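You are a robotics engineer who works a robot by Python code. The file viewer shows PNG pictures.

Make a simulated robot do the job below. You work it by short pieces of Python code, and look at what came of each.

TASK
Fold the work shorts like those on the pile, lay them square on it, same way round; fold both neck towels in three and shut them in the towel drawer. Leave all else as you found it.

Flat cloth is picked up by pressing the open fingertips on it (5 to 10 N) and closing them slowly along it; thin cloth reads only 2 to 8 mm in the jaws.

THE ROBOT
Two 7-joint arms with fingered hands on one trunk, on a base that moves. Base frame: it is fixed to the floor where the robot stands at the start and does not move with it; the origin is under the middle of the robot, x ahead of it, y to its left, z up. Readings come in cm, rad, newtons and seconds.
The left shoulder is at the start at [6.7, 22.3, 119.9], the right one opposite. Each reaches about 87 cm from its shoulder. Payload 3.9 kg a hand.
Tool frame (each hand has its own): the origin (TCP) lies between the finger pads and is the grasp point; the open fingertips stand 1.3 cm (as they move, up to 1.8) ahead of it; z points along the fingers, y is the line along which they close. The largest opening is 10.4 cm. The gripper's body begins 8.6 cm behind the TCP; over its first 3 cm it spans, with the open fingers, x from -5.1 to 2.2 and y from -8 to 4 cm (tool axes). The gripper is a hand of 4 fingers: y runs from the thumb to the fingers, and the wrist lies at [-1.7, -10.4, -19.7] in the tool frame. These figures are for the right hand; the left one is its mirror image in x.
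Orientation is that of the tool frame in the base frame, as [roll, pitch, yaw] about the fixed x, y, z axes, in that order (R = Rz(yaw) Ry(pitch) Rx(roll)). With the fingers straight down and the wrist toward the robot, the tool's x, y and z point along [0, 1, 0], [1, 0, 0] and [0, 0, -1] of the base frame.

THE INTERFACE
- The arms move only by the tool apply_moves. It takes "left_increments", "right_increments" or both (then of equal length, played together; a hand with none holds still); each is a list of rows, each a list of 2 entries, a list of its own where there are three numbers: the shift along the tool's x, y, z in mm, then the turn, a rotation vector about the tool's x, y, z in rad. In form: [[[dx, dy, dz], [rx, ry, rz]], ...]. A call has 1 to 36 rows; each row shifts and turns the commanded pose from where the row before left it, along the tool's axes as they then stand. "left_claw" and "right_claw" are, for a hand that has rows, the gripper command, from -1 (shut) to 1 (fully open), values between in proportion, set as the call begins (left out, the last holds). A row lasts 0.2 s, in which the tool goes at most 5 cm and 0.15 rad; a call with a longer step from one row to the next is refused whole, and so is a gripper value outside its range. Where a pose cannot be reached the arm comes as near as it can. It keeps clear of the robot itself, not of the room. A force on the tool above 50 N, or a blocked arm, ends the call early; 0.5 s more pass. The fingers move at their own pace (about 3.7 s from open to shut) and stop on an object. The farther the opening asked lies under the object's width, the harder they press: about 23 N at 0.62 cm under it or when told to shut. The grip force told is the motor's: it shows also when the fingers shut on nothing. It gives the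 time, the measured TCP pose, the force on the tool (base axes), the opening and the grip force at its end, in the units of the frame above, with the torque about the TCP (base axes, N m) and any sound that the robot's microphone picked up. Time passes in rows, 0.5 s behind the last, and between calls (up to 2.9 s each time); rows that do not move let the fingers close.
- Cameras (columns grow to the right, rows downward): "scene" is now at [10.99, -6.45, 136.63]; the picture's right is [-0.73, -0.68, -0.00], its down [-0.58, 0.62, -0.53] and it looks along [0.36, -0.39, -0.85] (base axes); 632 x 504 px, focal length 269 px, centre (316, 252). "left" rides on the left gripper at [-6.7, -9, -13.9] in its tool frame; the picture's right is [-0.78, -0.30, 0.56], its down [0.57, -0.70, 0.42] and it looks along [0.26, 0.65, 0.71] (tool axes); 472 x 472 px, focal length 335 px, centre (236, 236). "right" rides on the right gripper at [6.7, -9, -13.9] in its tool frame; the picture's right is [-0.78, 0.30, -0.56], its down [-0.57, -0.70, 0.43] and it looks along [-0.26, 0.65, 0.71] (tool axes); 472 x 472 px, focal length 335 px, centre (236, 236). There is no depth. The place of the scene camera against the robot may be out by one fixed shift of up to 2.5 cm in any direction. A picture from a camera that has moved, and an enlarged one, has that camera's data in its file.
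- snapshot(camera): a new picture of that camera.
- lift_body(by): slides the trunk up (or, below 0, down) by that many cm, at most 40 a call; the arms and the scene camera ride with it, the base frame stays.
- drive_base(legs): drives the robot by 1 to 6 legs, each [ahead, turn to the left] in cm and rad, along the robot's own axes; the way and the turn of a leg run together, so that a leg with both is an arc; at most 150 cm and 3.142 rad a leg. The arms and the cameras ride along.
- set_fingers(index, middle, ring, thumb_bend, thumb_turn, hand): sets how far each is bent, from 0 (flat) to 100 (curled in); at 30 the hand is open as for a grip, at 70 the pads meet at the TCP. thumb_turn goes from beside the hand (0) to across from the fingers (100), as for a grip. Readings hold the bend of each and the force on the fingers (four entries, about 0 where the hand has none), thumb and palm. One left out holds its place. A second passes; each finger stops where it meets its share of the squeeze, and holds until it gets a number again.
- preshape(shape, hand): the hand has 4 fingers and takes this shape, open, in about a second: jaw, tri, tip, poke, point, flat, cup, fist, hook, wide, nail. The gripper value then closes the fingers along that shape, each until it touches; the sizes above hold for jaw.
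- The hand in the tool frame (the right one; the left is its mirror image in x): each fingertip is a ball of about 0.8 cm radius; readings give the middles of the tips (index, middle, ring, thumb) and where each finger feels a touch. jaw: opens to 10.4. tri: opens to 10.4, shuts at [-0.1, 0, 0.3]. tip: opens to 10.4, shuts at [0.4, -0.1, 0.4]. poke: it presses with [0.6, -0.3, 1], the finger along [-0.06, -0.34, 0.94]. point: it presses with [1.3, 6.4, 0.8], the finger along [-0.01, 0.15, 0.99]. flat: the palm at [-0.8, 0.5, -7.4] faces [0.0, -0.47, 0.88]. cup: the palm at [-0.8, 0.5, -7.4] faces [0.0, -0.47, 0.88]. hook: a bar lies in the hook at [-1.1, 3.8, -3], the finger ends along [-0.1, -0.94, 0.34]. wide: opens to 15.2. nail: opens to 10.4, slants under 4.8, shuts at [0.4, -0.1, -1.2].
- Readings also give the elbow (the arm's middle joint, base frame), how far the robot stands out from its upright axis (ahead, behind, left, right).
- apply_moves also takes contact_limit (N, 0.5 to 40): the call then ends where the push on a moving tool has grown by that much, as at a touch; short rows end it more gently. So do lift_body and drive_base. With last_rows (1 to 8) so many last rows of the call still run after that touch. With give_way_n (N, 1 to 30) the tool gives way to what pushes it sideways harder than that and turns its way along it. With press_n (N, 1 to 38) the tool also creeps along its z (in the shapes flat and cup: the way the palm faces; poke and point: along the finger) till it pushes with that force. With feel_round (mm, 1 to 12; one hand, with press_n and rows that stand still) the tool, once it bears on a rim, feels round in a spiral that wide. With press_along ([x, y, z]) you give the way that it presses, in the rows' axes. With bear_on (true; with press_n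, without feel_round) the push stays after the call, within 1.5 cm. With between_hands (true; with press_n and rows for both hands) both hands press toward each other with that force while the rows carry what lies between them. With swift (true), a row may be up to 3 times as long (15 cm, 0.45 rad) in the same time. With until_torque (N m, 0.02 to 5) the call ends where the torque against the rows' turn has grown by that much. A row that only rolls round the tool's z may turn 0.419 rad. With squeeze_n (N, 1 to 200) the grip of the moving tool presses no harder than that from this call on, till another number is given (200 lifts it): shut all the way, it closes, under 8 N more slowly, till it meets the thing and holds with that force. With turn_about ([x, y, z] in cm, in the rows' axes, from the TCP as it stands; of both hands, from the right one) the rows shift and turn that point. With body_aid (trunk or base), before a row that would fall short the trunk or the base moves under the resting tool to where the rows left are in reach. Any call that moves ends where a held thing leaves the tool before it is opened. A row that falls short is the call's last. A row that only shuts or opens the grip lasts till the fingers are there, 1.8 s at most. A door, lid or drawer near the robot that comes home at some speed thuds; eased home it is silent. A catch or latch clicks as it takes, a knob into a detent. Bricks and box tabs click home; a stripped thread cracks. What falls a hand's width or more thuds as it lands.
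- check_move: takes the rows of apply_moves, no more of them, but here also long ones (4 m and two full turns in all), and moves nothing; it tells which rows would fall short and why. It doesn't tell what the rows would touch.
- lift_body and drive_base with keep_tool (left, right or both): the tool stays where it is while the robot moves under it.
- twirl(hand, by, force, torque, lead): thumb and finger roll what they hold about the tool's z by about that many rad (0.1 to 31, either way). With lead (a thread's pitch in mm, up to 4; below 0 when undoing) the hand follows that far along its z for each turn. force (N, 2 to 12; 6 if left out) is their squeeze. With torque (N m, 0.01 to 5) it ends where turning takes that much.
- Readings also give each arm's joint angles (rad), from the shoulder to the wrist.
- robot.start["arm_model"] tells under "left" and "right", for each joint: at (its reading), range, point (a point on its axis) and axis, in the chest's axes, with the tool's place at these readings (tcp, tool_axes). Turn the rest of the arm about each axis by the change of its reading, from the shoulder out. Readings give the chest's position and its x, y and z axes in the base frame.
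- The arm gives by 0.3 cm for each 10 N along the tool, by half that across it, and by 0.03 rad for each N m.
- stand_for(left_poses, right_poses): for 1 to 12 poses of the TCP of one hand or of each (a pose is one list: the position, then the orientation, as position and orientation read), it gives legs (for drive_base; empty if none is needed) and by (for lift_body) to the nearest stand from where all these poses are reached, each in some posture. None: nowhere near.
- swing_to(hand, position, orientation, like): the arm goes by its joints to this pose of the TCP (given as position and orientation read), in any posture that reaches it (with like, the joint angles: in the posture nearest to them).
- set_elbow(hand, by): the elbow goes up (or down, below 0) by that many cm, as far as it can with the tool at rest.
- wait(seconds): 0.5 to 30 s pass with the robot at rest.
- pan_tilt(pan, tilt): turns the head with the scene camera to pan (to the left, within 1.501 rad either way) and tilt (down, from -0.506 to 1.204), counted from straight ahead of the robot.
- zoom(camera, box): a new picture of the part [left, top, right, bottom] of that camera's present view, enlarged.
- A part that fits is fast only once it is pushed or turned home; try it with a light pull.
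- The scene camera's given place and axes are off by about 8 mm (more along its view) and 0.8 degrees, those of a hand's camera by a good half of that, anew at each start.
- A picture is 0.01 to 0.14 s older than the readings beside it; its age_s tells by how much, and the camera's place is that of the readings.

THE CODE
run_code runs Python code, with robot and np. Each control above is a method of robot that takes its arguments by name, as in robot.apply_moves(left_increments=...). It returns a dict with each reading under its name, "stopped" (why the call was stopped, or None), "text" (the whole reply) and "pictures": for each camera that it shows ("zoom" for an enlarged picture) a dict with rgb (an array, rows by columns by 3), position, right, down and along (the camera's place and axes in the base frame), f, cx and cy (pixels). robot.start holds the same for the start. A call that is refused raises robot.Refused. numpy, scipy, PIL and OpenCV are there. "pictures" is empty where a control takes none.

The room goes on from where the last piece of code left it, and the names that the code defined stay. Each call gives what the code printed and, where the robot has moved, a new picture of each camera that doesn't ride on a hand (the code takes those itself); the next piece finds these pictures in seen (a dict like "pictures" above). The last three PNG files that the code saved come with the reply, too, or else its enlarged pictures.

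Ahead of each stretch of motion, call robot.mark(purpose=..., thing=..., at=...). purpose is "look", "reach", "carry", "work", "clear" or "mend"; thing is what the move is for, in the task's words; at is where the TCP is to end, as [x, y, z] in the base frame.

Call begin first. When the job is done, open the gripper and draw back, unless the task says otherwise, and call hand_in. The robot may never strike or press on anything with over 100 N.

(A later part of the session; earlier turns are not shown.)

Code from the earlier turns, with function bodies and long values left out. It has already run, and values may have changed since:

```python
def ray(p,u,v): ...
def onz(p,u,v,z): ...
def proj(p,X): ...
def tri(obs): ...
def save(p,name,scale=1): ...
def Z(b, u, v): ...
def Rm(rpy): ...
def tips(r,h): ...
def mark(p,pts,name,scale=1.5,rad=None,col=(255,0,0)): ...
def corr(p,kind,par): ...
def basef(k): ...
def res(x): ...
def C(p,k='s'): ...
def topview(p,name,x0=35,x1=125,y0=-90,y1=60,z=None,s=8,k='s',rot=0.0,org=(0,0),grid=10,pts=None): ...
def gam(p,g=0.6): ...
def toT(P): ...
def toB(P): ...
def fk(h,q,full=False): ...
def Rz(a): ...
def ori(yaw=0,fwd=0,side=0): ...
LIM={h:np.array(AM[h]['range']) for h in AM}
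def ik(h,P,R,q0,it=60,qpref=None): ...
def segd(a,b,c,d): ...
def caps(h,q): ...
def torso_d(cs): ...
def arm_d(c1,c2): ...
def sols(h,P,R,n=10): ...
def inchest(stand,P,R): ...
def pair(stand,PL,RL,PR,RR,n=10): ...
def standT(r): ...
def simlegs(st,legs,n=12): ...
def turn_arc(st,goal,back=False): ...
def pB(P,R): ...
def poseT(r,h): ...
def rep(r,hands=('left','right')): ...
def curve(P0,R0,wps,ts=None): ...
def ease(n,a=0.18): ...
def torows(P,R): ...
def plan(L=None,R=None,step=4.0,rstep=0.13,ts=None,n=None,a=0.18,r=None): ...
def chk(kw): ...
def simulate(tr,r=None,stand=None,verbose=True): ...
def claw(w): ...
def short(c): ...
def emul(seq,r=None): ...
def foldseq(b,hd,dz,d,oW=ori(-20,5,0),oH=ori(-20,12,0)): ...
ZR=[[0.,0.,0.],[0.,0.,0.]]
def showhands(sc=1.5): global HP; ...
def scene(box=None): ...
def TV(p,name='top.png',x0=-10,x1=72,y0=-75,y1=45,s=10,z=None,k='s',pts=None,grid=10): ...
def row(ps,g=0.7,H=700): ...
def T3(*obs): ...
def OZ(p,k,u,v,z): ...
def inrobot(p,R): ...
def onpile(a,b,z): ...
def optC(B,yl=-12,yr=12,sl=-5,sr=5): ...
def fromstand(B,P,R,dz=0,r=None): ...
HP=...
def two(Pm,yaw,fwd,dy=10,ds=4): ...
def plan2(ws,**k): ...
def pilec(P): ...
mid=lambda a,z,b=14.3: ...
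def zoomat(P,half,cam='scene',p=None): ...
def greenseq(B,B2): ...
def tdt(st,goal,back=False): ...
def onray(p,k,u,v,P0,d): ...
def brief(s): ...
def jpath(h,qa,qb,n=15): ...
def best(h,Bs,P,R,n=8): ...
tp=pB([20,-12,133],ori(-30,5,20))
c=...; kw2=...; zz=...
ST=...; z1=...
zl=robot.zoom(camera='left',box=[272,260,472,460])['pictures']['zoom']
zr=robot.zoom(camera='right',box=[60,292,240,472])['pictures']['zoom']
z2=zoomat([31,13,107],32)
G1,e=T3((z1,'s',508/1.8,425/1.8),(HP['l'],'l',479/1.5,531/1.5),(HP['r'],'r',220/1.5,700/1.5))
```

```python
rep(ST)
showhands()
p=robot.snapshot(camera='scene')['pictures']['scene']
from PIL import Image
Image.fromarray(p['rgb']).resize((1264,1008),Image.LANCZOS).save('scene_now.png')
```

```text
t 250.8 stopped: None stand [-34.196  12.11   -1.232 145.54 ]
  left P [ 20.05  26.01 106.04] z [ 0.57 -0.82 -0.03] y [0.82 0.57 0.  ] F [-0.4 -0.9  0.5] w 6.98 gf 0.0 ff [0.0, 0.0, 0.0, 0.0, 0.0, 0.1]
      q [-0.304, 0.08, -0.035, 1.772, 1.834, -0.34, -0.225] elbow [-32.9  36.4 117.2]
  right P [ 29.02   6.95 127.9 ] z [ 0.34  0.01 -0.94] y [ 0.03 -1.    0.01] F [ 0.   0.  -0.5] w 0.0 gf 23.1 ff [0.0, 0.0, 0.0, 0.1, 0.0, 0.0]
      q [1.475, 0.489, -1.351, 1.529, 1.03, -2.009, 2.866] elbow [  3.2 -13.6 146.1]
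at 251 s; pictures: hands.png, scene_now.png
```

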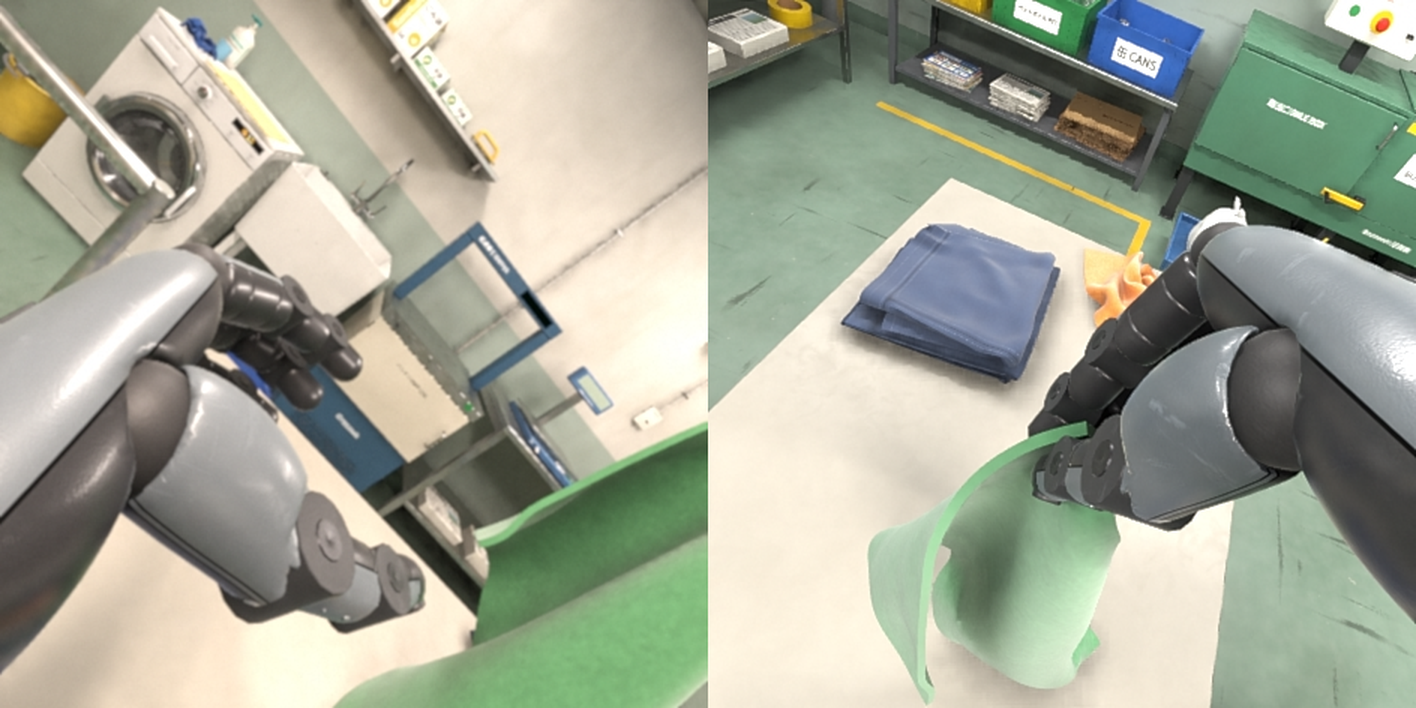

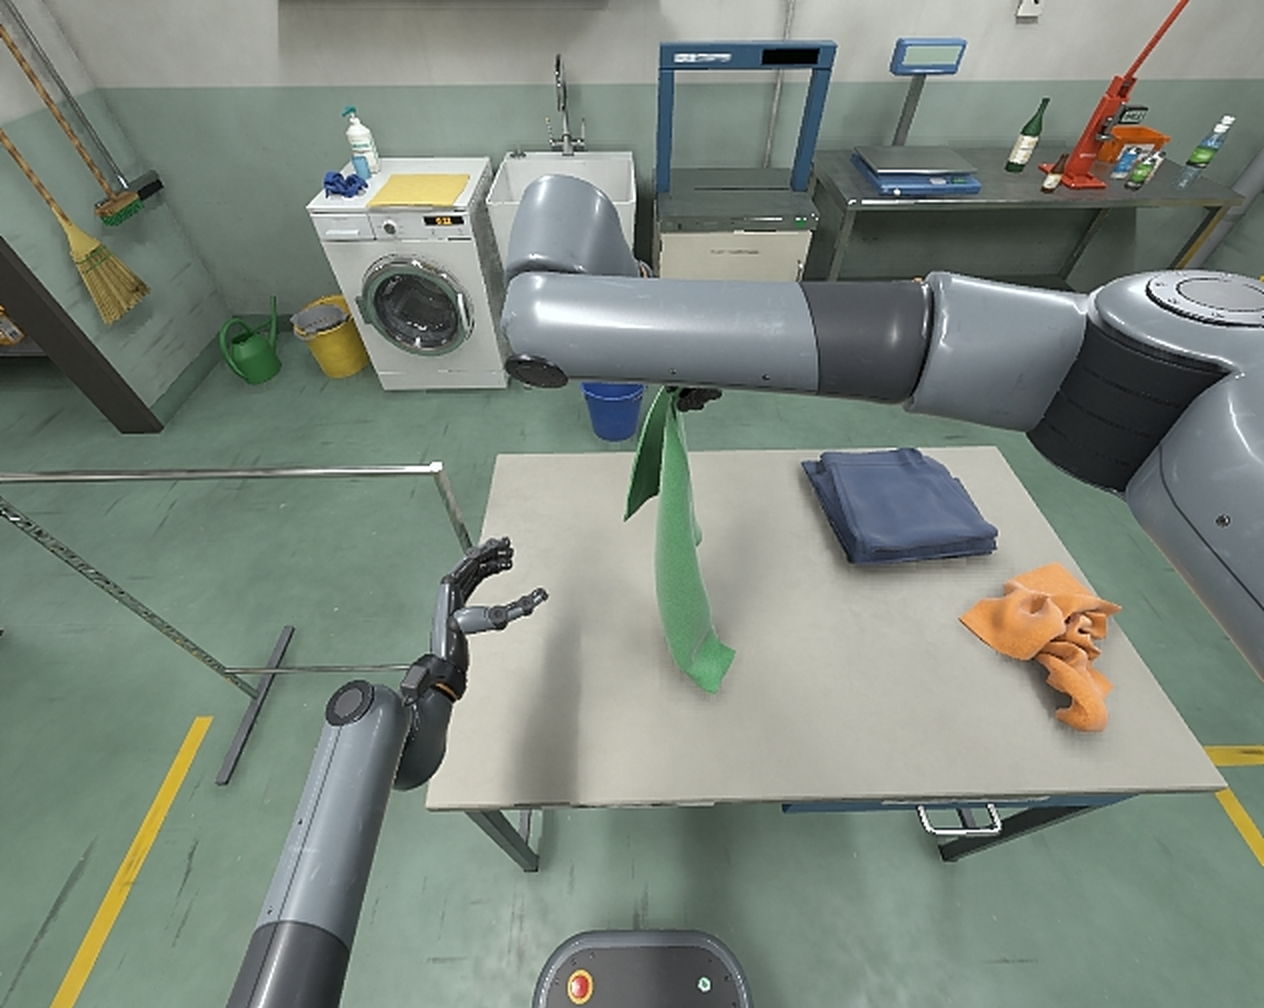

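```python
PS=p
zs=robot.zoom(camera='scene',box=[280,185,393,275])['pictures']['zoom']
zl=robot.zoom(camera='left',box=[280,270,472,462])['pictures']['zoom']
zr=robot.zoom(camera='right',box=[80,272,280,472])['pictures']['zoom']
print(zs['rgb'].shape,zl['rgb'].shape)
save(zs,'a.png',1.5);save(zl,'b.png',1.5);save(zr,'c.png',1.5)
print(T3((PS,'s',312.5,259.5),(HP['l'],'l',478/1.5,535/1.5),(HP['r'],'r',220/1.5,698/1.5)))
for k,pp in (('s',PS),('l',HP['l']),('r',HP['r'])): print(k,toT(C(pp,k)['position']).round(1))
```

```text
(504, 632, 3) (472, 472, 3)
(array([ 29.7,  13.1, 104.1]), array([0.26, 0.29, 0.3 ]))
s [-18.6  13.1 162.4]
l [  4.8  32.6 113.3]
r [ 30.4  16.  143. ]
at 251 s; pictures: a.png, b.png, c.png
```

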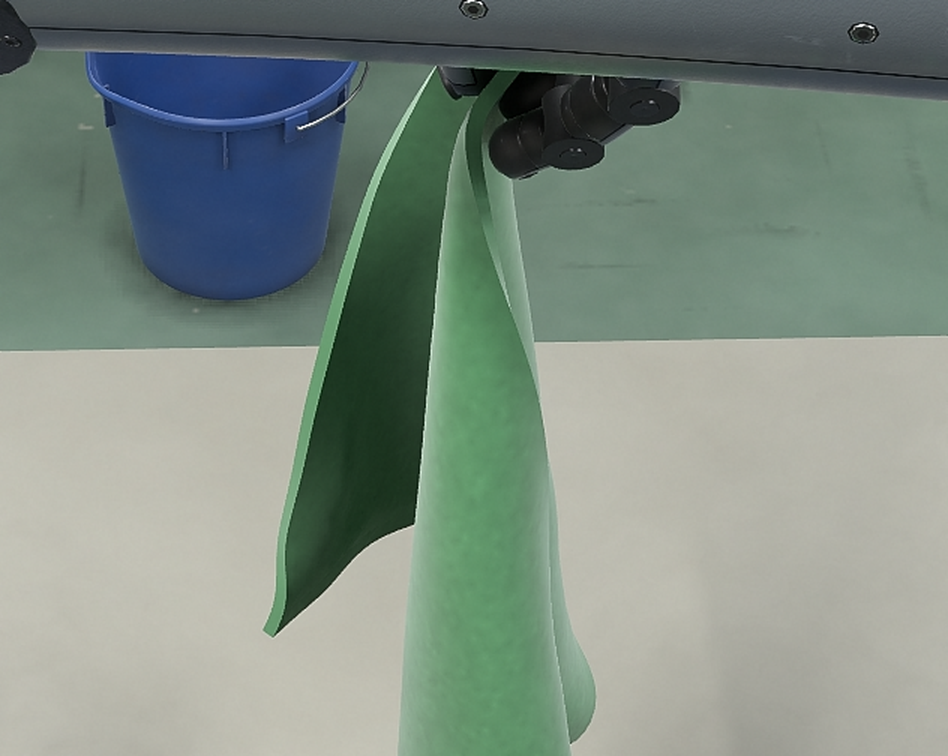

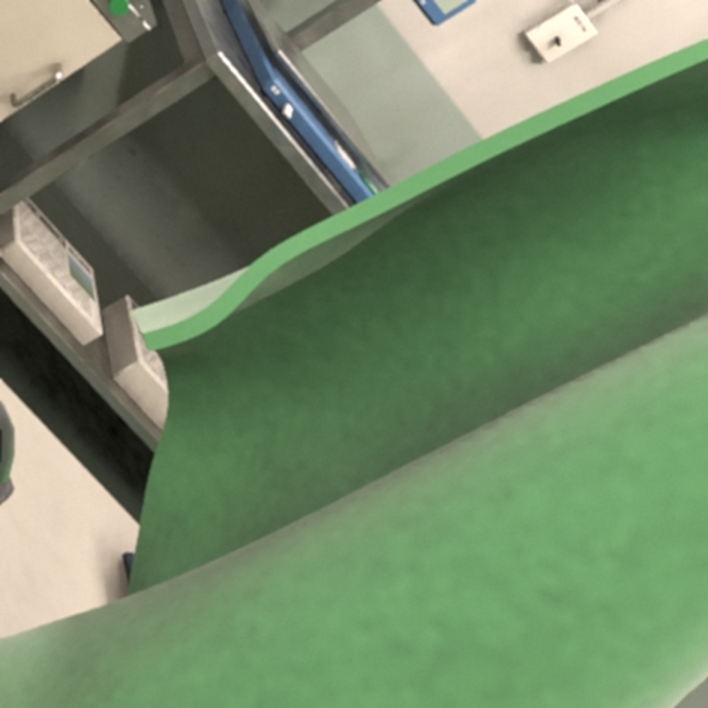

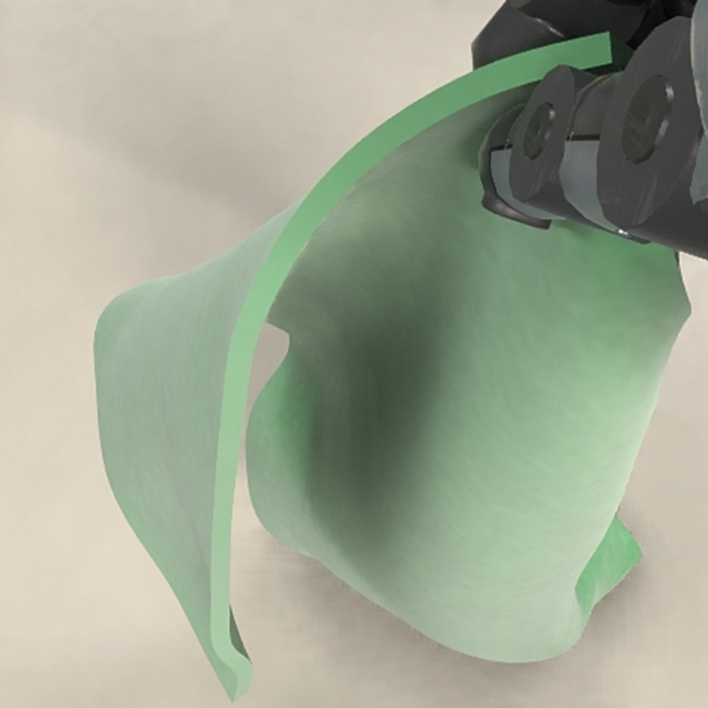

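```python
for u,v in [(235,700),(180,605),(140,540),(108,480),(95,340),(130,290)]:
    print((u,v),[OZ(zr,'r',u/1.5,v/1.5,z) for z in (104,102.5)])
for u,v in [(273,633),(320,592),(365,548),(413,523)]:
    print((u,v),[OZ(zs,'s',u/1.5,v/1.5,z) for z in (104,102.5)])
# short edge points
def line3(pa,ka,A,pb,kb,Bs):
    out=[]
    Bs=np.array(Bs,float)
    for a in A:
        b_=None
        for i in range(len(Bs)-1):
            for t in np.linspace(0,1,30):
                b=Bs[i]*(1-t)+Bs[i+1]*t
                X,e=T3((pa,ka,*a),(pb,kb,*b))
                if b_ is None or e.max()<b_[1]: b_=(X,e.max())
        out.append(b_)
    return out
A=np.array([(150,335),(210,320),(270,262),(380,205),(520,135),(700,55)])/1.5
Bs=np.array([(270,632),(280,600),(283,530),(300,440),(330,330),(375,180),(435,75)])/1.5
for o in line3(zl,'l',A,zs,'s',Bs): print(o)
```

```text
(235, 700) [array([ 29.3,  13.3, 104. ]), array([ 29.2,  13.2, 102.5])]
(180, 605) [array([ 31.7,  11.9, 104. ]), array([ 31.7,  11.8, 102.5])]
(140, 540) [array([ 33.5,  11. , 104. ]), array([ 33.6,  10.8, 102.5])]
(108, 480) [array([ 35.1,  10. , 104. ]), array([ 35.2,   9.8, 102.5])]
(95, 340) [array([ 37.5,   6.9, 104. ]), array([ 37.7,   6.5, 102.5])]
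(130, 290) [array([ 37.3,   5.2, 104. ]), array([ 37.6,   4.7, 102.5])]
(273, 633) [array([ 29.8,  12.9, 104. ]), array([ 31. ,  12.9, 102.5])]
(320, 592) [array([ 31.5,  11.3, 104. ]), array([ 32.8,  11.3, 102.5])]
(365, 548) [array([ 33.5,   9.7, 104. ]), array([ 34.8,   9.6, 102.5])]
(413, 523) [array([ 34.6,   7.9, 104. ]), array([ 36. ,   7.8, 102.5])]
(array([ 29.7,  13. , 103.9]), np.float64(0.11))
(array([ 29.1,  12.9, 105.5]), np.float64(0.0))
(array([ 30.2,  12.6, 107.2]), np.float64(0.01))
(array([ 30.5,  12.3, 110.1]), np.float64(0.01))
(array([ 31.1,  11.6, 113.6]), np.float64(0.01))
(array([ 31.8,  10.6, 117.8]), np.float64(0.01))
at 251 s; pictures: none, as the robot has not moved
```

```python
RG=ori(55,0,-90);PG=np.array([31.3,11.6,106.4]);Ppre=PG-RG[:,2]*6.0
kw,tr=plan(L=[(np.array([22.5,20.0,106.3]),ori(48,0,-89)),(Ppre,RG)],step=3.0)
print(len(kw['left_increments']));c=chk(kw)
kw2,tr2=plan(L=[(np.array([22.5,20.0,106.3]),ori(48,0,-89)),(Ppre,RG),(PG,RG)],step=3.0)
c=chk(kw2)
log,q=simulate(tr2)
```

```text
5
check: left hand would fall short: row 4, 5 (row 4: the arm would meet the robot's body; short by 2.8 cm and 0.052 rad; another posture of the arm reaches the last pose; with body_aid the robot looks for a place from which the rows are in reach)
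left fingertips at the last pose, as now bent (base frame): [[82.5, 13.9, 107.4], [82.6, 14.0, 105.2], [82.3, 14.2, 103.0], [76.6, 7.7, 106.4]]
check: left hand would fall short: row 4, 5, 6, 7, 8 (row 4: the arm would meet the robot's body; short by 1.8 cm and 0.035 rad; another posture of the arm reaches the last pose; with body_aid the robot looks for a place from which the rows are in reach)
left fingertips at the last pose, as now bent (base frame): [[86.9, 9.8, 107.4], [87.0, 9.8, 105.2], [86.7, 10.1, 103.0], [81.0, 3.6, 106.3]]
ik err 7.82 arm-arm 18.5 torso L,R -6.0 21.2 {'left': array([ 0.115, -0.359,  0.163,  1.082,  2.822, -0.41 , -1.865]), 'right': array([ 1.475,  0.489, -1.351,  1.529,  1.03 , -2.009,  2.866])}
at 251 s; pictures: scene
```

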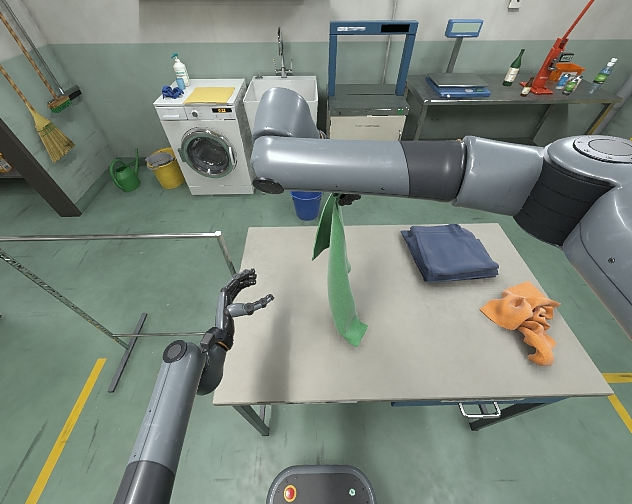

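```python
st=standT(ST)
print(LIM['left'])
for yaw,side in [(55,-90),(45,-90),(55,-75),(55,-60),(40,-90)]:
    R_=ori(yaw,0,side)
    S=sols('left',*inchest(st,PG,R_),30)
    S=sorted(S,key=lambda q:q[2])
    print(yaw,side)
    for q in S[::3]: print('   ',q.round(2),round(torso_d(caps('left',q)),1))
```

```text
[[-1.152  2.967]
 [-0.401  2.566]
 [-2.566  2.566]
 [ 0.035  2.513]
 [-2.862  2.862]
 [-2.007  2.007]
 [-3.002  3.002]]
55 -90
    [ 1.05  0.28 -2.16  1.01 -0.37 -1.38 -2.1 ] 16.2
    [ 0.59  0.28 -1.31  0.9  -1.16 -1.08 -2.39] 10.9
    [ 0.33  0.09 -0.69  0.88 -1.82 -0.79 -2.41] 4.2
    [ 0.14 -0.15 -0.39  1.27  1.28  0.53  0.24] -3.2
    [ 0.13 -0.16 -0.37  1.27  1.25  0.52  0.25] -3.6
    [ 0.21 -0.08 -0.3   0.92 -2.33 -0.61 -2.3 ] -0.6
    [ 0.1  -0.29 -0.25  1.24  0.98  0.44  0.37] -6.0
45 -90
    [ 1.17  0.3  -2.37  1.05 -0.4  -1.31 -1.92] 17.8
    [ 0.8   0.42 -1.68  0.97 -0.99 -1.08 -2.18] 15.7
    [ 0.68  0.41 -1.47  0.95 -1.17 -0.99 -2.23] 14.4
    [ 0.3   0.17 -0.62  0.94 -2.06 -0.59 -2.21] 6.2
    [ 0.1  -0.19 -0.29  1.28  0.9   0.28  0.54] -4.0
    [ 0.1  -0.27 -0.22  1.23  0.62  0.27  0.73] -6.0
    [ 0.1  -0.28 -0.2   1.22  0.56  0.27  0.77] -6.0
    [ 0.1  -0.29 -0.19  1.21  0.51  0.27  0.81] -6.0
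    [ 0.1  -0.34 -0.14  1.18  0.33  0.28  0.94] -6.0
55 -75
    [ 1.37  0.27 -2.42  1.31  0.04 -1.32 -2.15] 18.9
    [ 0.67  0.41 -1.41  1.17 -0.76 -1.09 -2.77] 14.3
    [ 0.04 -0.3  -0.13  1.47  1.96  0.3  -0.81] -6.0
    [ 0.06 -0.36  0.02  1.15 -2.46 -0.25 -2.74] -6.0
55 -60
    [ 1.35  0.42 -2.2   1.44  0.1  -1.22 -2.56] 20.4
    [ 0.98  0.51 -1.73  1.38 -0.21 -1.21 -2.91] 19.0
    [ 0.43  0.27 -0.99  1.28 -0.72 -0.99  2.86] 9.0
    [ 0.13 -0.2  -0.37  1.21 -1.23 -0.61  2.5 ] -4.7
    [ 0.12 -0.26 -0.31  1.2  -1.29 -0.57  2.48] -6.0
    [ 0.11 -0.3  -0.27  1.2  -1.33 -0.54  2.46] -6.0
    [ 0.1  -0.31 -0.25  1.2  -1.35 -0.53  2.46] -6.0
    [ 0.1  -0.33 -0.23  1.2  -1.37 -0.51  2.45] -6.0
    [ 0.1  -0.34 -0.22  1.2  -1.38 -0.5   2.45] -6.0
    [ 0.09 -0.36 -0.19  1.19 -1.4  -0.49  2.44] -6.0
40 -90
    [ 0.87  0.45 -1.8   0.97 -0.99 -1.05 -2.07] 17.0
    [ 0.61  0.42 -1.29  0.94 -1.42 -0.84 -2.16] 14.1
    [ 0.19  0.1  -0.52  1.34  1.4   0.35  0.37] 3.3
    [ 0.13 -0.06 -0.37  1.3   1.02  0.25  0.55] -0.9
    [ 0.12 -0.18 -0.28  1.23  0.59  0.24  0.86] -3.7
    [ 0.12 -0.21 -0.24  1.2   0.41  0.25  0.99] -4.7
    [ 0.12 -0.25 -0.2   1.17  0.25  0.26  1.11] -5.6
    [ 0.12 -0.27 -0.18  1.15  0.16  0.27  1.17] -6.0
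    [ 0.12 -0.3  -0.14  1.12  0.04  0.29  1.26] -5.9
    [ 0.13 -0.1  -0.05  1.2   2.72 -0.25 -1.26] -1.0
at 251 s; pictures: none, as the robot has not moved
```

```python
q0=np.array(ST['left_joint angles'])
Rc=Rz(np.radians(st[2]));cc=np.array([st[0],st[1],st[3]])
def fkT(h,q,st_=None):
    s=standT(ST) if st_ is None else st_
    p,R=fk(h,q);Rc=Rz(np.radians(s[2]));return Rc@p+[s[0],s[1],s[3]],Rc@R
print(fkT('left',q0)[0],poseT(ST,'left')[0])
def eul(R):
    M=R@np.linalg.inv(np.eye(3))
    # R=Rz(yaw) RDOWN Rx(-fwd) Ry(side)
    y=R[:,1];yaw=np.degrees(np.arctan2(y[1],y[0]));fwd=np.degrees(np.arcsin(np.clip(y[2],-1,1)))
    B=ori(yaw,fwd,0);D=B.T@R;side=np.degrees(np.arctan2(D[0,2],D[2,2]))
    return np.round([yaw,fwd,side])
print(eul(ori(20,15,-30)))
for yaw,side in [(52,-90),(52,-75)]:
  R_=ori(yaw,0,side)
  for seed in ([0.3,0.2,-0.7,1.4,1.6,0.6,0.3],[0.5,0.35,-1.1,1.4,1.8,0.8,0.6],[0.7,0.45,-1.5,1.4,2.0,0.9,0.9]):
    qa,e=ik('left',*inchest(st,Ppre,R_),np.array(seed),60);qb,e2=ik('left',*inchest(st,PG,R_),qa,60)
    print(yaw,side,qa.round(2),round(e,2),round(torso_d(caps('left',qa)),1),qb.round(2),round(torso_d(caps('left',qb)),1))
```

```text
[ 20.056  25.983 106.071] [ 20.046  26.006 106.04 ]
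[ 20.  15. -30.]
52 -90 [ 0.08  0.22 -0.66  1.55  1.66  0.68  0.16] 0.0 3.8 [ 0.25  0.11 -0.65  1.31  1.65  0.68  0.21] 3.8
52 -90 [ 0.32  0.45 -0.99  1.55  1.94  0.98  0.26] 0.0 10.3 [ 0.46  0.3  -0.98  1.31  1.95  0.93  0.29] 9.9
52 -90 [ 0.64  0.55 -1.37  1.53  2.21  1.24  0.42] 0.0 15.1 [ 0.71  0.39 -1.33  1.28  2.23  1.15  0.44] 14.5
52 -75 [-0.04  0.12 -0.43  1.7   2.19  0.52 -0.65] 0.02 1.9 [ 0.14  0.01 -0.41  1.48  2.13  0.52 -0.61] 1.1
52 -75 [ 0.32  0.51 -0.9   1.7   2.33  0.94 -0.21] 0.02 11.9 [ 0.45  0.37 -0.89  1.47  2.35  0.9  -0.21] 11.7
52 -75 [ 0.71  0.65 -1.34  1.68  2.54  1.2   0.1 ] 0.03 17.3 [ 0.78  0.49 -1.3   1.44  2.58  1.12  0.08] 17.2
at 251 s; pictures: none, as the robot has not moved
```

```python
RG=ori(52,0,-85);Ppre=PG-RG[:,2]*6.0
qa,e=ik('left',*inchest(st,Ppre,RG),np.array([0.25,0.4,-0.85,1.55,1.95,0.85,0.1]),60);qb,e2=ik('left',*inchest(st,PG,RG),qa,60)
print(qa.round(2),qb.round(2))
def showj(h,qa,qb,n=9):
    PR_=poseT(ST,'right')[0]
    for t in np.linspace(0,1,n):
        q=qa+(qb-qa)*t;P,R=fkT(h,q);print('  ',P.round(1),eul(R),'d',np.linalg.norm(P-PR_).round(1),'torso',round(torso_d(caps(h,q)),1),'arm',round(arm_d(caps('left',q),caps('right',np.array(ST['right_joint angles']))),1))
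showj('left',q0,qa)
for Pf,Rf in [([30,27,120],ori(0,15,-25)),([30,26,115],ori(0,0,-45)),([31,30,128],ori(0,15,-10))]:
    S=[q for q in sols('left',*inchest(st,np.array(Pf,float),Rf),20) if q[5]<0 and q[4]+q[6]>0 and q[1]<1.45]
    S=sorted(S,key=lambda q:np.abs(q-qb).sum())
    print(Pf,S[0].round(2));showj('left',qb,S[0])
```

```text
[ 0.23  0.42 -0.84  1.63  2.02  0.85  0.03] [ 0.37  0.27 -0.83  1.38  2.    0.82  0.07]
   [ 20.1  26.  106.1] [ 35.   0. -88.] d 30.3 torso 4.4 arm 29.8
   [ 22.3  23.3 107.1] [ 36.  -1. -89.] d 27.3 torso 4.8 arm 27.0
   [ 24.   20.8 107.8] [ 38.  -2. -90.] d 24.9 torso 4.8 arm 24.5
   [ 25.2  18.6 108.3] [ 39.  -3. -90.] d 23.1 torso 5.1 arm 22.5
   [ 26.   16.8 108.4] [ 41.  -3. -89.] d 22.0 torso 5.6 arm 21.2
   [ 26.5  15.5 108.3] [ 43.  -4. -88.] d 21.5 torso 6.3 arm 20.1
   [ 26.7  14.8 108. ] [ 46.  -3. -87.] d 21.6 torso 7.2 arm 19.5
   [ 26.7  14.7 107.5] [ 49.  -2. -86.] d 22.0 torso 8.2 arm 19.4
   [ 26.6  15.3 106.9] [ 52.  -0. -85.] d 22.7 torso 9.2 arm 19.8
[30, 27, 120] [ 0.25  0.29 -0.15  1.92  0.41 -1.1   0.47]
   [ 31.3  11.6 106.4] [ 52.  -0. -85.] d 22.1 torso 8.6 arm 15.9
   [ 32.2   8.7 112.4] [ 41.   6. -90.] d 16.0 torso 8.8 arm 14.0
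   [ 32.    6.8 117.1] [ 30.  14. -91.] d 11.3 torso 9.0 arm 9.6
   [ 31.3   6.1 120.1] [ 20.  22. -86.] d 8.2 torso 9.2 arm 6.3
   [ 30.7   6.8 121.5] [ 10.  27. -76.] d 6.6 torso 9.5 arm 4.9
   [ 30.5   9.1 121.6] [  1.  28. -63.] d 6.8 torso 9.7 arm 5.6
   [ 30.7  13.3 121. ] [ -4.  26. -50.] d 9.5 torso 9.9 arm 6.8
   [ 30.7  19.4 120.3] [ -5.  21. -37.] d 14.7 torso 10.1 arm 6.9
   [ 30.  27. 120.] [  0.  15. -25.] d 21.6 torso 10.3 arm 7.6
[30, 26, 115] [ 0.44  0.93 -0.62  1.75  1.15 -0.61  0.85]
   [ 31.3  11.6 106.4] [ 52.  -0. -85.] d 22.1 torso 8.6 arm 15.9
   [ 32.5  12.  109.6] [ 43.   4. -88.] d 19.4 torso 10.8 arm 15.9
   [ 33.   12.5 112.1] [ 34.   7. -89.] d 17.2 torso 13.0 arm 15.4
   [ 32.8  13.1 113.8] [ 25.  10. -86.] d 15.8 torso 15.1 arm 15.1
   [ 32.3  14.2 114.8] [ 16.  11. -81.] d 15.3 torso 17.1 arm 14.3
   [ 31.6  15.9 115.1] [  8.  11. -73.] d 15.8 torso 19.1 arm 13.5
   [ 30.9  18.4 115.1] [  2.   8. -65.] d 17.3 torso 20.8 arm 12.9
   [ 30.4  21.8 114.9] [ -0.   4. -55.] d 19.7 torso 22.5 arm 12.5
   [ 30.  26. 115.] [  0.   0. -45.] d 23.0 torso 23.9 arm 12.2
[31, 30, 128] [ 0.44  0.3  -0.13  1.96  0.23 -1.41  0.45]
   [ 31.3  11.6 106.4] [ 52.  -0. -85.] d 22.1 torso 8.6 arm 15.9
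   [ 32.6   7.6 114. ] [ 38.   9. -91.] d 14.4 torso 9.2 arm 12.2
   [ 32.3   4.8 119.8] [ 25.  19. -90.] d 9.0 torso 9.7 arm 6.6
   [ 31.4   3.7 123.4] [ 12.  28. -81.] d 6.1 torso 10.1 arm 2.7
   [ 31.    4.5 125. ] [ -1.  33. -66.] d 4.3 torso 10.5 arm 1.5
   [ 31.4   7.7 125.4] [-11.  32. -49.] d 3.5 torso 10.9 arm 2.2
   [ 32.2  13.3 125.7] [-15.  27. -33.] d 7.4 torso 11.3 arm 1.6
   [ 32.4  21.  126.4] [-11.  21. -20.] d 14.6 torso 11.7 arm 1.2
   [ 31.  30. 128.] [  0.  15. -10.] d 23.1 torso 12.1 arm 1.7
at 251 s; pictures: none, as the robot has not moved
```

```python
robot.mark(purpose='reach',thing='green neck towel, second corner',at=[float(x) for x in toB(PG)])
pb=pB(Ppre,RG)
ST=robot.swing_to(hand='left',position=pb[:3],orientation=pb[3:],like=[float(x) for x in qa])
rep(ST);showhands()
```

```text
t 253.1 stopped: None stand [-34.177  12.113  -1.226 145.55 ]
  left P [ 26.63  15.22 106.95] z [ 0.78 -0.62 -0.09] y [ 0.62  0.79 -0.  ] F [-0.4 -1.   0.7] w 6.98 gf 0.0 ff [0.0, 0.0, 0.0, 0.0, 0.1, 0.0]
      q [0.199, 0.396, -0.803, 1.628, 1.993, 0.817, 0.014] elbow [-18.4  43.  119. ]
  right P [ 29.04   6.97 127.9 ] z [ 0.34  0.01 -0.94] y [ 0.03 -1.    0.01] F [-0.1  0.1 -0.6] w 0.0 gf 22.9 ff [0.1, 0.0, 0.0, 0.0, 0.1, 0.0]
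      q [1.475, 0.489, -1.351, 1.529, 1.03, -2.009, 2.866] elbow [  3.2 -13.6 146.1]
at 253 s; pictures: scene, hands.png
```

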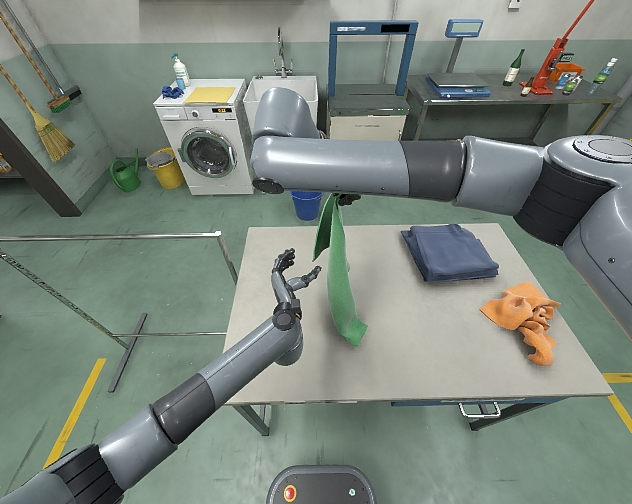

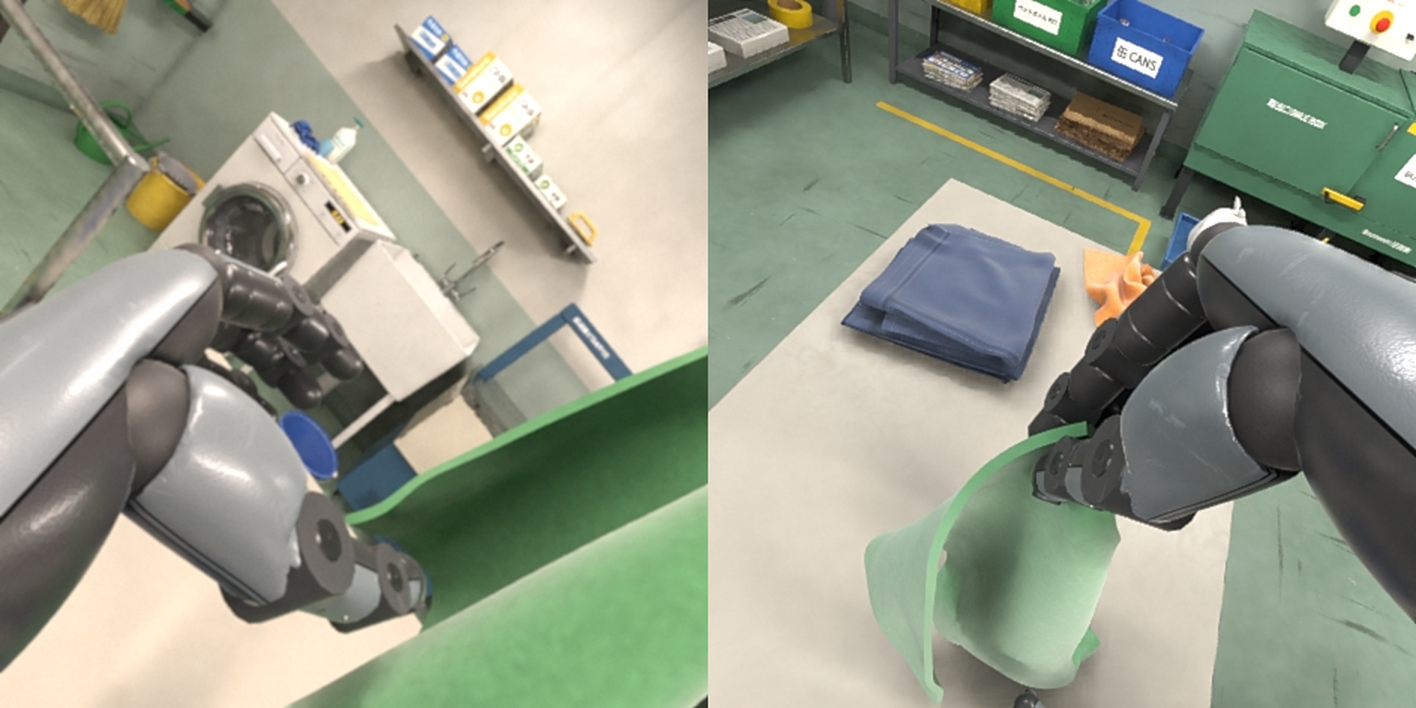

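```python
zs=robot.zoom(camera='scene',box=[265,215,365,295])['pictures']['zoom'];save(zs,'a.png',1.5)
print(T3((HP['l'],'l',348/1.5,518/1.5),(HP['r'],'r',(936-708)/1.5,700/1.5)))
print(toT(tips(ST,'left')).round(1))
```

```text
(array([ 28.9,  13.1, 103.9]), array([0.17, 0.17]))
[[ 29.6  18.2 108. ]
 [ 29.6  18.4 105.8]
 [ 29.   18.7 103.6]
 [ 24.1  11.6 107. ]]
at 253 s; pictures: a.png
```

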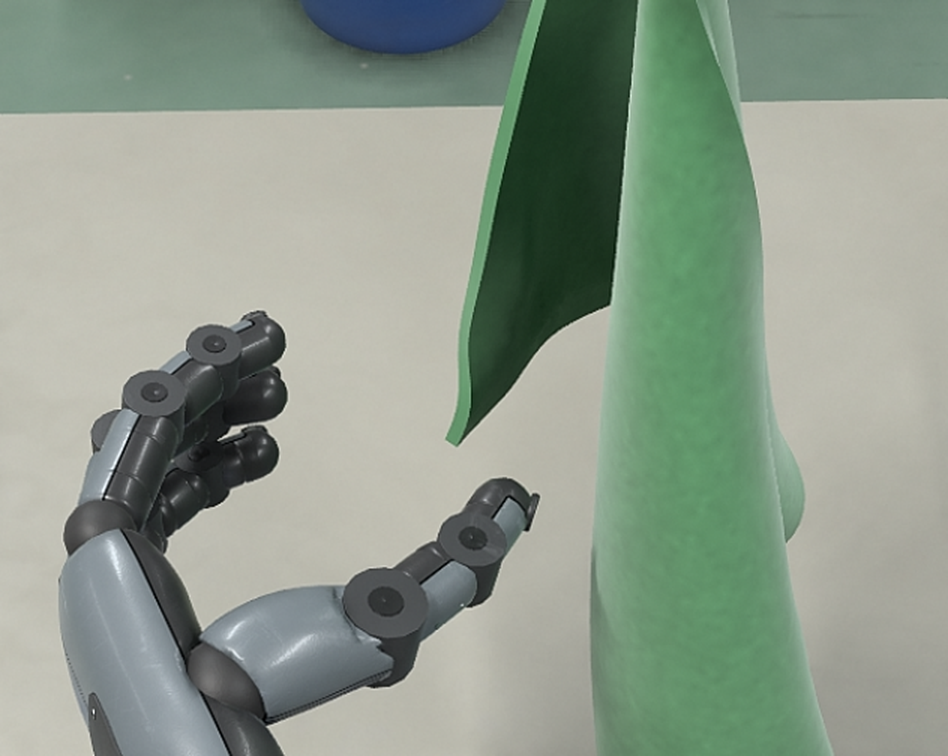

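```python
PG=np.array([31.1,11.7,106.2])
kw,tr=plan(L=[(PG,RG)],step=2.0)
print(len(kw['left_increments']),short(robot.check_move(**kw)))
kw['left_increments']+=[ZR]*9
ST=robot.apply_moves(**kw,left_claw=-1)
rep(ST);showhands()
zs=robot.zoom(camera='scene',box=[265,205,365,285])['pictures']['zoom'];save(zs,'a.png',1.5)
```

```text
3 every row is in reach
t 256.3 stopped: None stand [-34.185  12.102  -1.232 145.55 ]
  left P [ 31.09  11.71 106.17] z [ 0.78 -0.61 -0.09] y [0.62 0.79 0.01] F [-0.5 -1.   0.5] w 0.0 gf 17.2 ff [0.1, 0.0, 0.0, 0.1, 0.0, 0.1]
      q [0.337, 0.25, -0.792, 1.384, 1.953, 0.789, 0.054] elbow [-14.5  38.3 119.3]
  right P [ 29.03   6.95 127.9 ] z [ 0.34  0.01 -0.94] y [ 0.03 -1.    0.01] F [ 0.4  0.1 -0.8] w 0.0 gf 23.4 ff [0.0, 0.0, 0.0, 0.0, 0.0, 0.1]
      q [1.475, 0.489, -1.351, 1.529, 1.03, -2.009, 2.866] elbow [  3.2 -13.6 146.1]
  > left joints allow a turn about the tool's z of: [1.571, -0.698]
at 258 s; pictures: scene, hands.png, a.png
```

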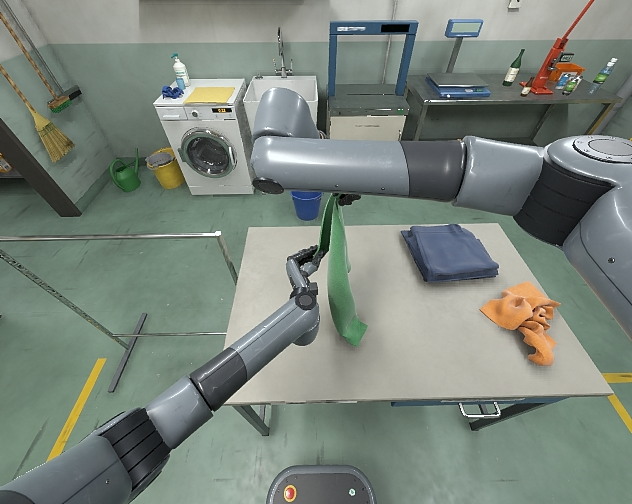

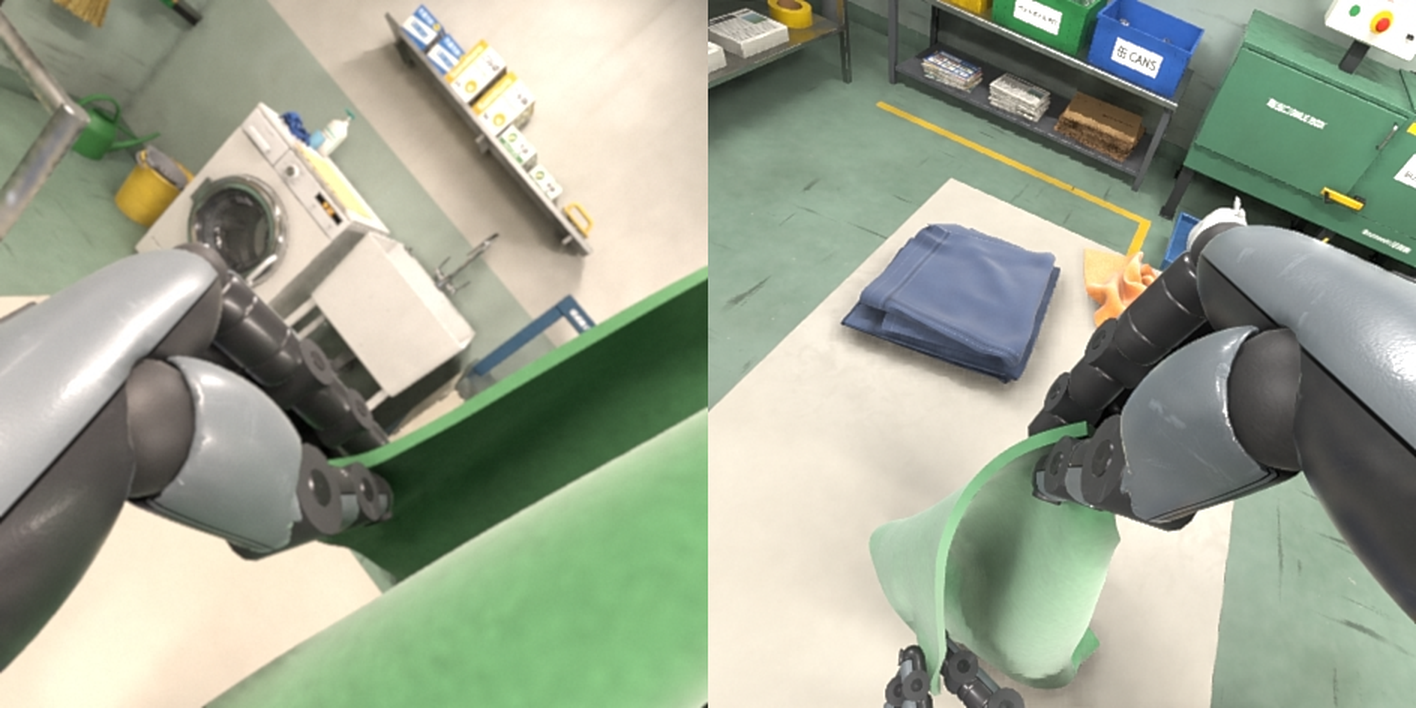

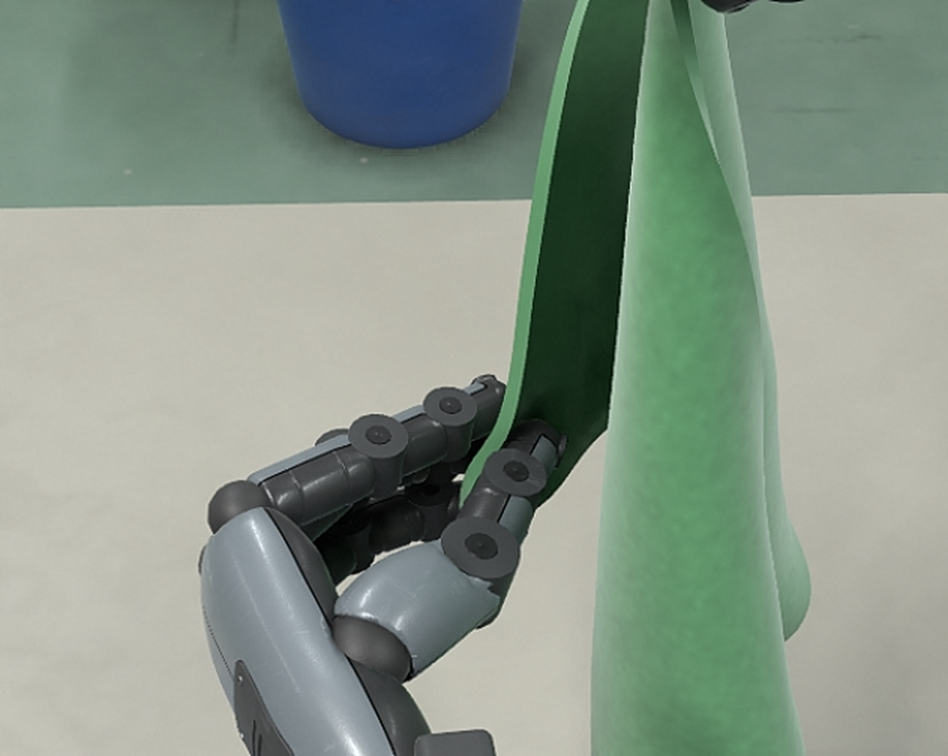

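```python
GAP=22.6
st=standT(ST)
YC=21.0
fin=two([44,YC,131],0,20,dy=5,ds=8)
Lw=[(np.array([33.0,13.5,112.0]),ori(34,7,-86)),(np.array([33.5,17.0,115.5]),ori(12,10,-76)),(np.array([35.0,24.0,119.0]),ori(2,8,-52)),(np.array([39.5,29.5,125.5]),ori(-3,14,-28)),fin[0]]
Rw=[(np.array([29.5,5.5,128.3]),ori(-76,2,20)),(np.array([31.0,3.5,128.8]),ori(-58,5,19)),(np.array([34.0,4.0,129.5]),ori(-36,10,16)),(np.array([39.0,7.3,130.3]),ori(-14,15,12)),fin[1]]
kw,tr=plan(L=Lw,R=Rw,step=3.5,rstep=0.12,ts=[0,0.2,0.4,0.6,0.8,1.0])
print(len(kw['left_increments']));c=chk(kw)
print(np.linalg.norm(tr['left'][0]-tr['right'][0],axis=1).round(1))
log,q=simulate(tr)
for z in (145.5,138,132):
    s=[st[0],st[1],st[2],z]
    seq=[(s,*two([47,YC,130],0,25,5,8)),(s,*two([34,YC,122],0,25,5,8)),(s,*two([19,YC,109],0,25,5,8)),(s,*two([5,YC,95],0,15,5,8)),(s,*two([20,YC,82.5],0,-5,5,8))]
    print(z,[ (best('left',s,*w[1])or[None])[0] for w in seq],[ (best('right',s,*w[2])or[None])[0] for w in seq])
```

```text
20
check: left hand would fall short: row 19 (row 19: joint 3, 5 at its end (1 is at the shoulder); short by 1.3 cm and 0.087 rad; another posture of the arm reaches the last pose; with body_aid the robot looks for a place from which the rows are in reach)
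left fingertips at the last pose, as now bent (base frame): [[99.5, 25.0, 130.7], [99.9, 26.7, 130.4], [100.0, 28.5, 130.5], [98.2, 26.1, 130.1]]
right fingertips at the last pose, as now bent (base frame): [[96.6, 3.9, 130.8], [96.6, 2.2, 130.4], [96.0, 0.4, 130.6], [95.4, 3.2, 130.3]]
[22.3 21.7 20.8 19.7 18.8 18.3 18.3 18.6 19.  19.6 20.6 21.8 22.8 23.1 23.  22.8 22.7 22.7 22.7 22.6 22.6]
ik err 2.98 arm-arm 9.8 torso L,R 8.5 21.3 {'left': array([ 2.085,  0.805, -2.512,  1.318,  2.822, -0.006, -0.082]), 'right': array([ 1.574,  0.707, -1.628,  1.362,  0.739, -0.692,  1.458])}
145.5 [np.float64(23.6), np.float64(19.4), np.float64(14.8), np.float64(8.4), np.float64(19.9)] [np.float64(19.1), np.float64(8.7), np.float64(0.7), np.float64(3.2), np.float64(8.2)]
138 [np.float64(25.3), np.float64(17.2), np.float64(8.3), np.float64(8.4), np.float64(23.7)] [np.float64(19.0), np.float64(20.1), np.float64(12.5), np.float64(-0.7), np.float64(11.4)]
132 [np.float64(24.7), np.float64(15.9), np.float64(3.9), np.float64(4.5), np.float64(21.4)] [np.float64(22.0), np.float64(19.8), np.float64(9.4), np.float64(-1.3), np.float64(19.1)]
at 258 s; pictures: scene
```

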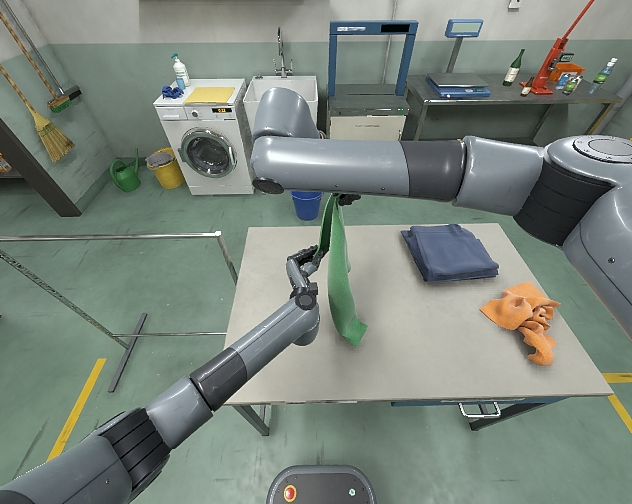

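```python
qb=np.array(ST['left_joint angles'])
Pm_,Rm_=np.array([31,25.3,116.5]),ori(-2,3,-40)
qm,e=ik('left',*inchest(st,Pm_,Rm_),np.array([0.4,0.85,-0.55,1.8,1.0,-0.7,0.8]),60);print(qm.round(2),e)
showj('left',qb,qm)
def ahead(s,d,z): 
    a=np.radians(s[2]);return [s[0]+d*np.cos(a),s[1]+d*np.sin(a),z]
for z in (145.5,140,134):
    s=[st[0],st[1],8,z]
    seq=[(s,*two(ahead(s,d,zz),8,f,5,8)) for d,zz,f in [(85,130,30),(72,122,25),(58,109,25),(44,95,15),(59,82.5,-5)]]
    print(z,[ float((best('left',s,*w[1])or[-99])[0]) for w in seq],[ float((best('right',s,*w[2])or[-99])[0]) for w in seq])
```

```text
[ 0.45  0.84 -0.54  1.75  1.04 -0.72  0.8 ] 0.00020862101984651764
   [ 31.1  11.8 106.2] [ 52.   0. -85.] d 22.3 torso 7.8 arm 16.3
   [ 32.5  11.8 109.8] [ 42.   5. -88.] d 19.0 torso 9.9 arm 15.9
   [ 32.9  11.8 112.6] [ 33.   9. -88.] d 16.5 torso 12.0 arm 15.0
   [ 32.8  12.1 114.6] [ 23.  13. -85.] d 14.8 torso 14.1 arm 14.3
   [ 32.3  12.9 115.7] [ 13.  14. -79.] d 14.0 torso 16.0 arm 13.2
   [ 31.8  14.6 116.1] [  5.  14. -70.] d 14.4 torso 17.9 arm 12.0
   [ 31.3  17.2 116.1] [ -0.  11. -61.] d 15.8 torso 19.6 arm 11.1
   [ 31.1  20.8 116.1] [ -3.   7. -51.] d 18.3 torso 21.2 arm 10.5
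   [ 31.   25.3 116.5] [ -2.   3. -40.] d 21.7 torso 22.7 arm 10.0
145.5 [23.1, 18.1, 11.4, 11.0, 16.2] [22.4, 25.0, 18.9, 5.5, 11.4]
140 [21.8, 22.9, 14.5, 9.5, 9.5] [23.7, 18.0, 14.2, 8.9, 8.8]
134 [23.6, 20.2, 11.2, 7.1, 16.9] [23.4, 20.3, 11.2, 8.6, 20.6]
at 258 s; pictures: none, as the robot has not moved
```

```python
robot.mark(purpose='work',thing='green neck towel: spread it between both hands',at=[float(x) for x in toB([42,25,131])])
pb=pB(Pm_,Rm_)
ST=robot.swing_to(hand='left',position=pb[:3],orientation=pb[3:],like=[float(x) for x in qm])
rep(ST,('left',))
st=standT(ST)
fin=two(ahead(st,78,131.5),st[2],22,dy=5,ds=8)
Lw=[(np.array([35.5,24.5,122.5]),ori(-4,10,-28)),(np.array([40.0,23.0,128.0]),ori(-5,17,-16)),fin[0]]
Rw=[(np.array([33.0,3.8,129.0]),ori(-56,7,18)),(np.array([38.5,1.0,130.3]),ori(-24,15,13)),fin[1]]
kw,tr=plan(L=Lw,R=Rw,step=3.5,rstep=0.12,ts=[0,0.33,0.66,1.0])
print(len(kw['left_increments']));c=chk(kw)
print(np.linalg.norm(tr['left'][0]-tr['right'][0],axis=1).round(1))
log,q=simulate(tr)
```

```text
Traceback (most recent call last):
  File "code98", line 3, in <module>
    ST=robot.swing_to(hand='left',position=pb[:3],orientation=pb[3:],like=[float(x) for x in qm])
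Refused: it found no way there; nothing moved
at 258 s; pictures: scene
```

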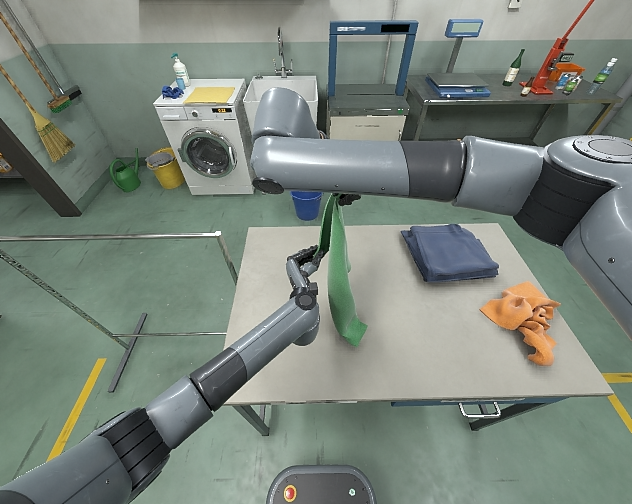

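```python
st=standT(ST)
fin=two(ahead(st,76,131.5),st[2],22,dy=5,ds=8)
qb=np.array(ST['left_joint angles']);qr=np.array(ST['right_joint angles'])
qfL,e=ik('left',*inchest(st,*fin[0]),np.array([0.6,0.7,-0.5,1.6,0.6,-1.0,0.8]),60);print(qfL.round(2),e)
qfR,e=ik('right',*inchest(st,*fin[1]),np.array([0.9,0.7,-0.8,1.6,0.7,-1.0,1.2]),60);print(qfR.round(2),e)
def jrows(h,qs,ns):
    Q=[qs[0]]
    for a,b,n in zip(qs[:-1],qs[1:],ns):
        Q+= [a+(b-a)*t for t in np.linspace(0,1,n+1)[1:]]
    o=[fkT(h,q) for q in Q];P0,R0=poseT(ST,h)
    Ps=np.array([p for p,R in o]);Rs=[R for p,R in o];Ps[0]=P0;Rs[0]=R0
    return Ps,Rs
PsL,RsL=jrows('left',[qb,qm,qfL],[12,12])
kwR,trR=plan(R=[(np.array([29.5,5.0,128.5]),ori(-66,5,19)),(np.array([33.0,3.8,129.5]),ori(-36,11,16)),fin[1]],ts=[0,0.35,0.65,1],n=24)
kw={'left_increments':torows(PsL,RsL),**kwR}
print(np.linalg.norm(PsL-trR['right'][0],axis=1).round(1))
print(max(np.linalg.norm(r[0]) for r in kw['left_increments']),max(np.linalg.norm(r[1]) for r in kw['left_increments']))
c=chk(kw)
log,q=simulate({'left':(PsL,RsL),**trR})
```

```text
[ 0.88  0.61 -0.62  1.55  0.42 -1.03  0.78] 0.0008022829365216283
[ 1.    0.8  -0.87  1.58  0.53 -0.93  0.99] 9.785240286243987e-05
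[22.3 20.1 18.2 16.7 15.6 15.  14.9 15.2 16.1 17.5 19.4 21.6 24.3 23.8 23.4 23.1 22.8 22.5 22.4 22.4 22.4 22.6 22.7 22.7 22.6]
31.414430445602786 0.13486161913471834
check: every row is in reach
left fingertips at the last pose, as now bent (base frame): [[96.0, 14.8, 131.3], [96.5, 16.5, 130.9], [96.7, 18.4, 131.1], [94.8, 15.9, 130.6]]
right fingertips at the last pose, as now bent (base frame): [[92.7, -6.1, 131.3], [92.7, -7.9, 131.0], [92.0, -9.7, 131.1], [91.4, -6.8, 130.8]]
ik err 5.75 arm-arm 8.5 torso L,R 9.9 21.3 {'left': array([ 2.136,  0.67 , -2.492,  1.371,  2.779,  0.062,  0.063]), 'right': array([ 1.535,  1.027, -1.664,  1.612,  0.617, -0.615,  1.522])}
at 258 s; pictures: scene
```

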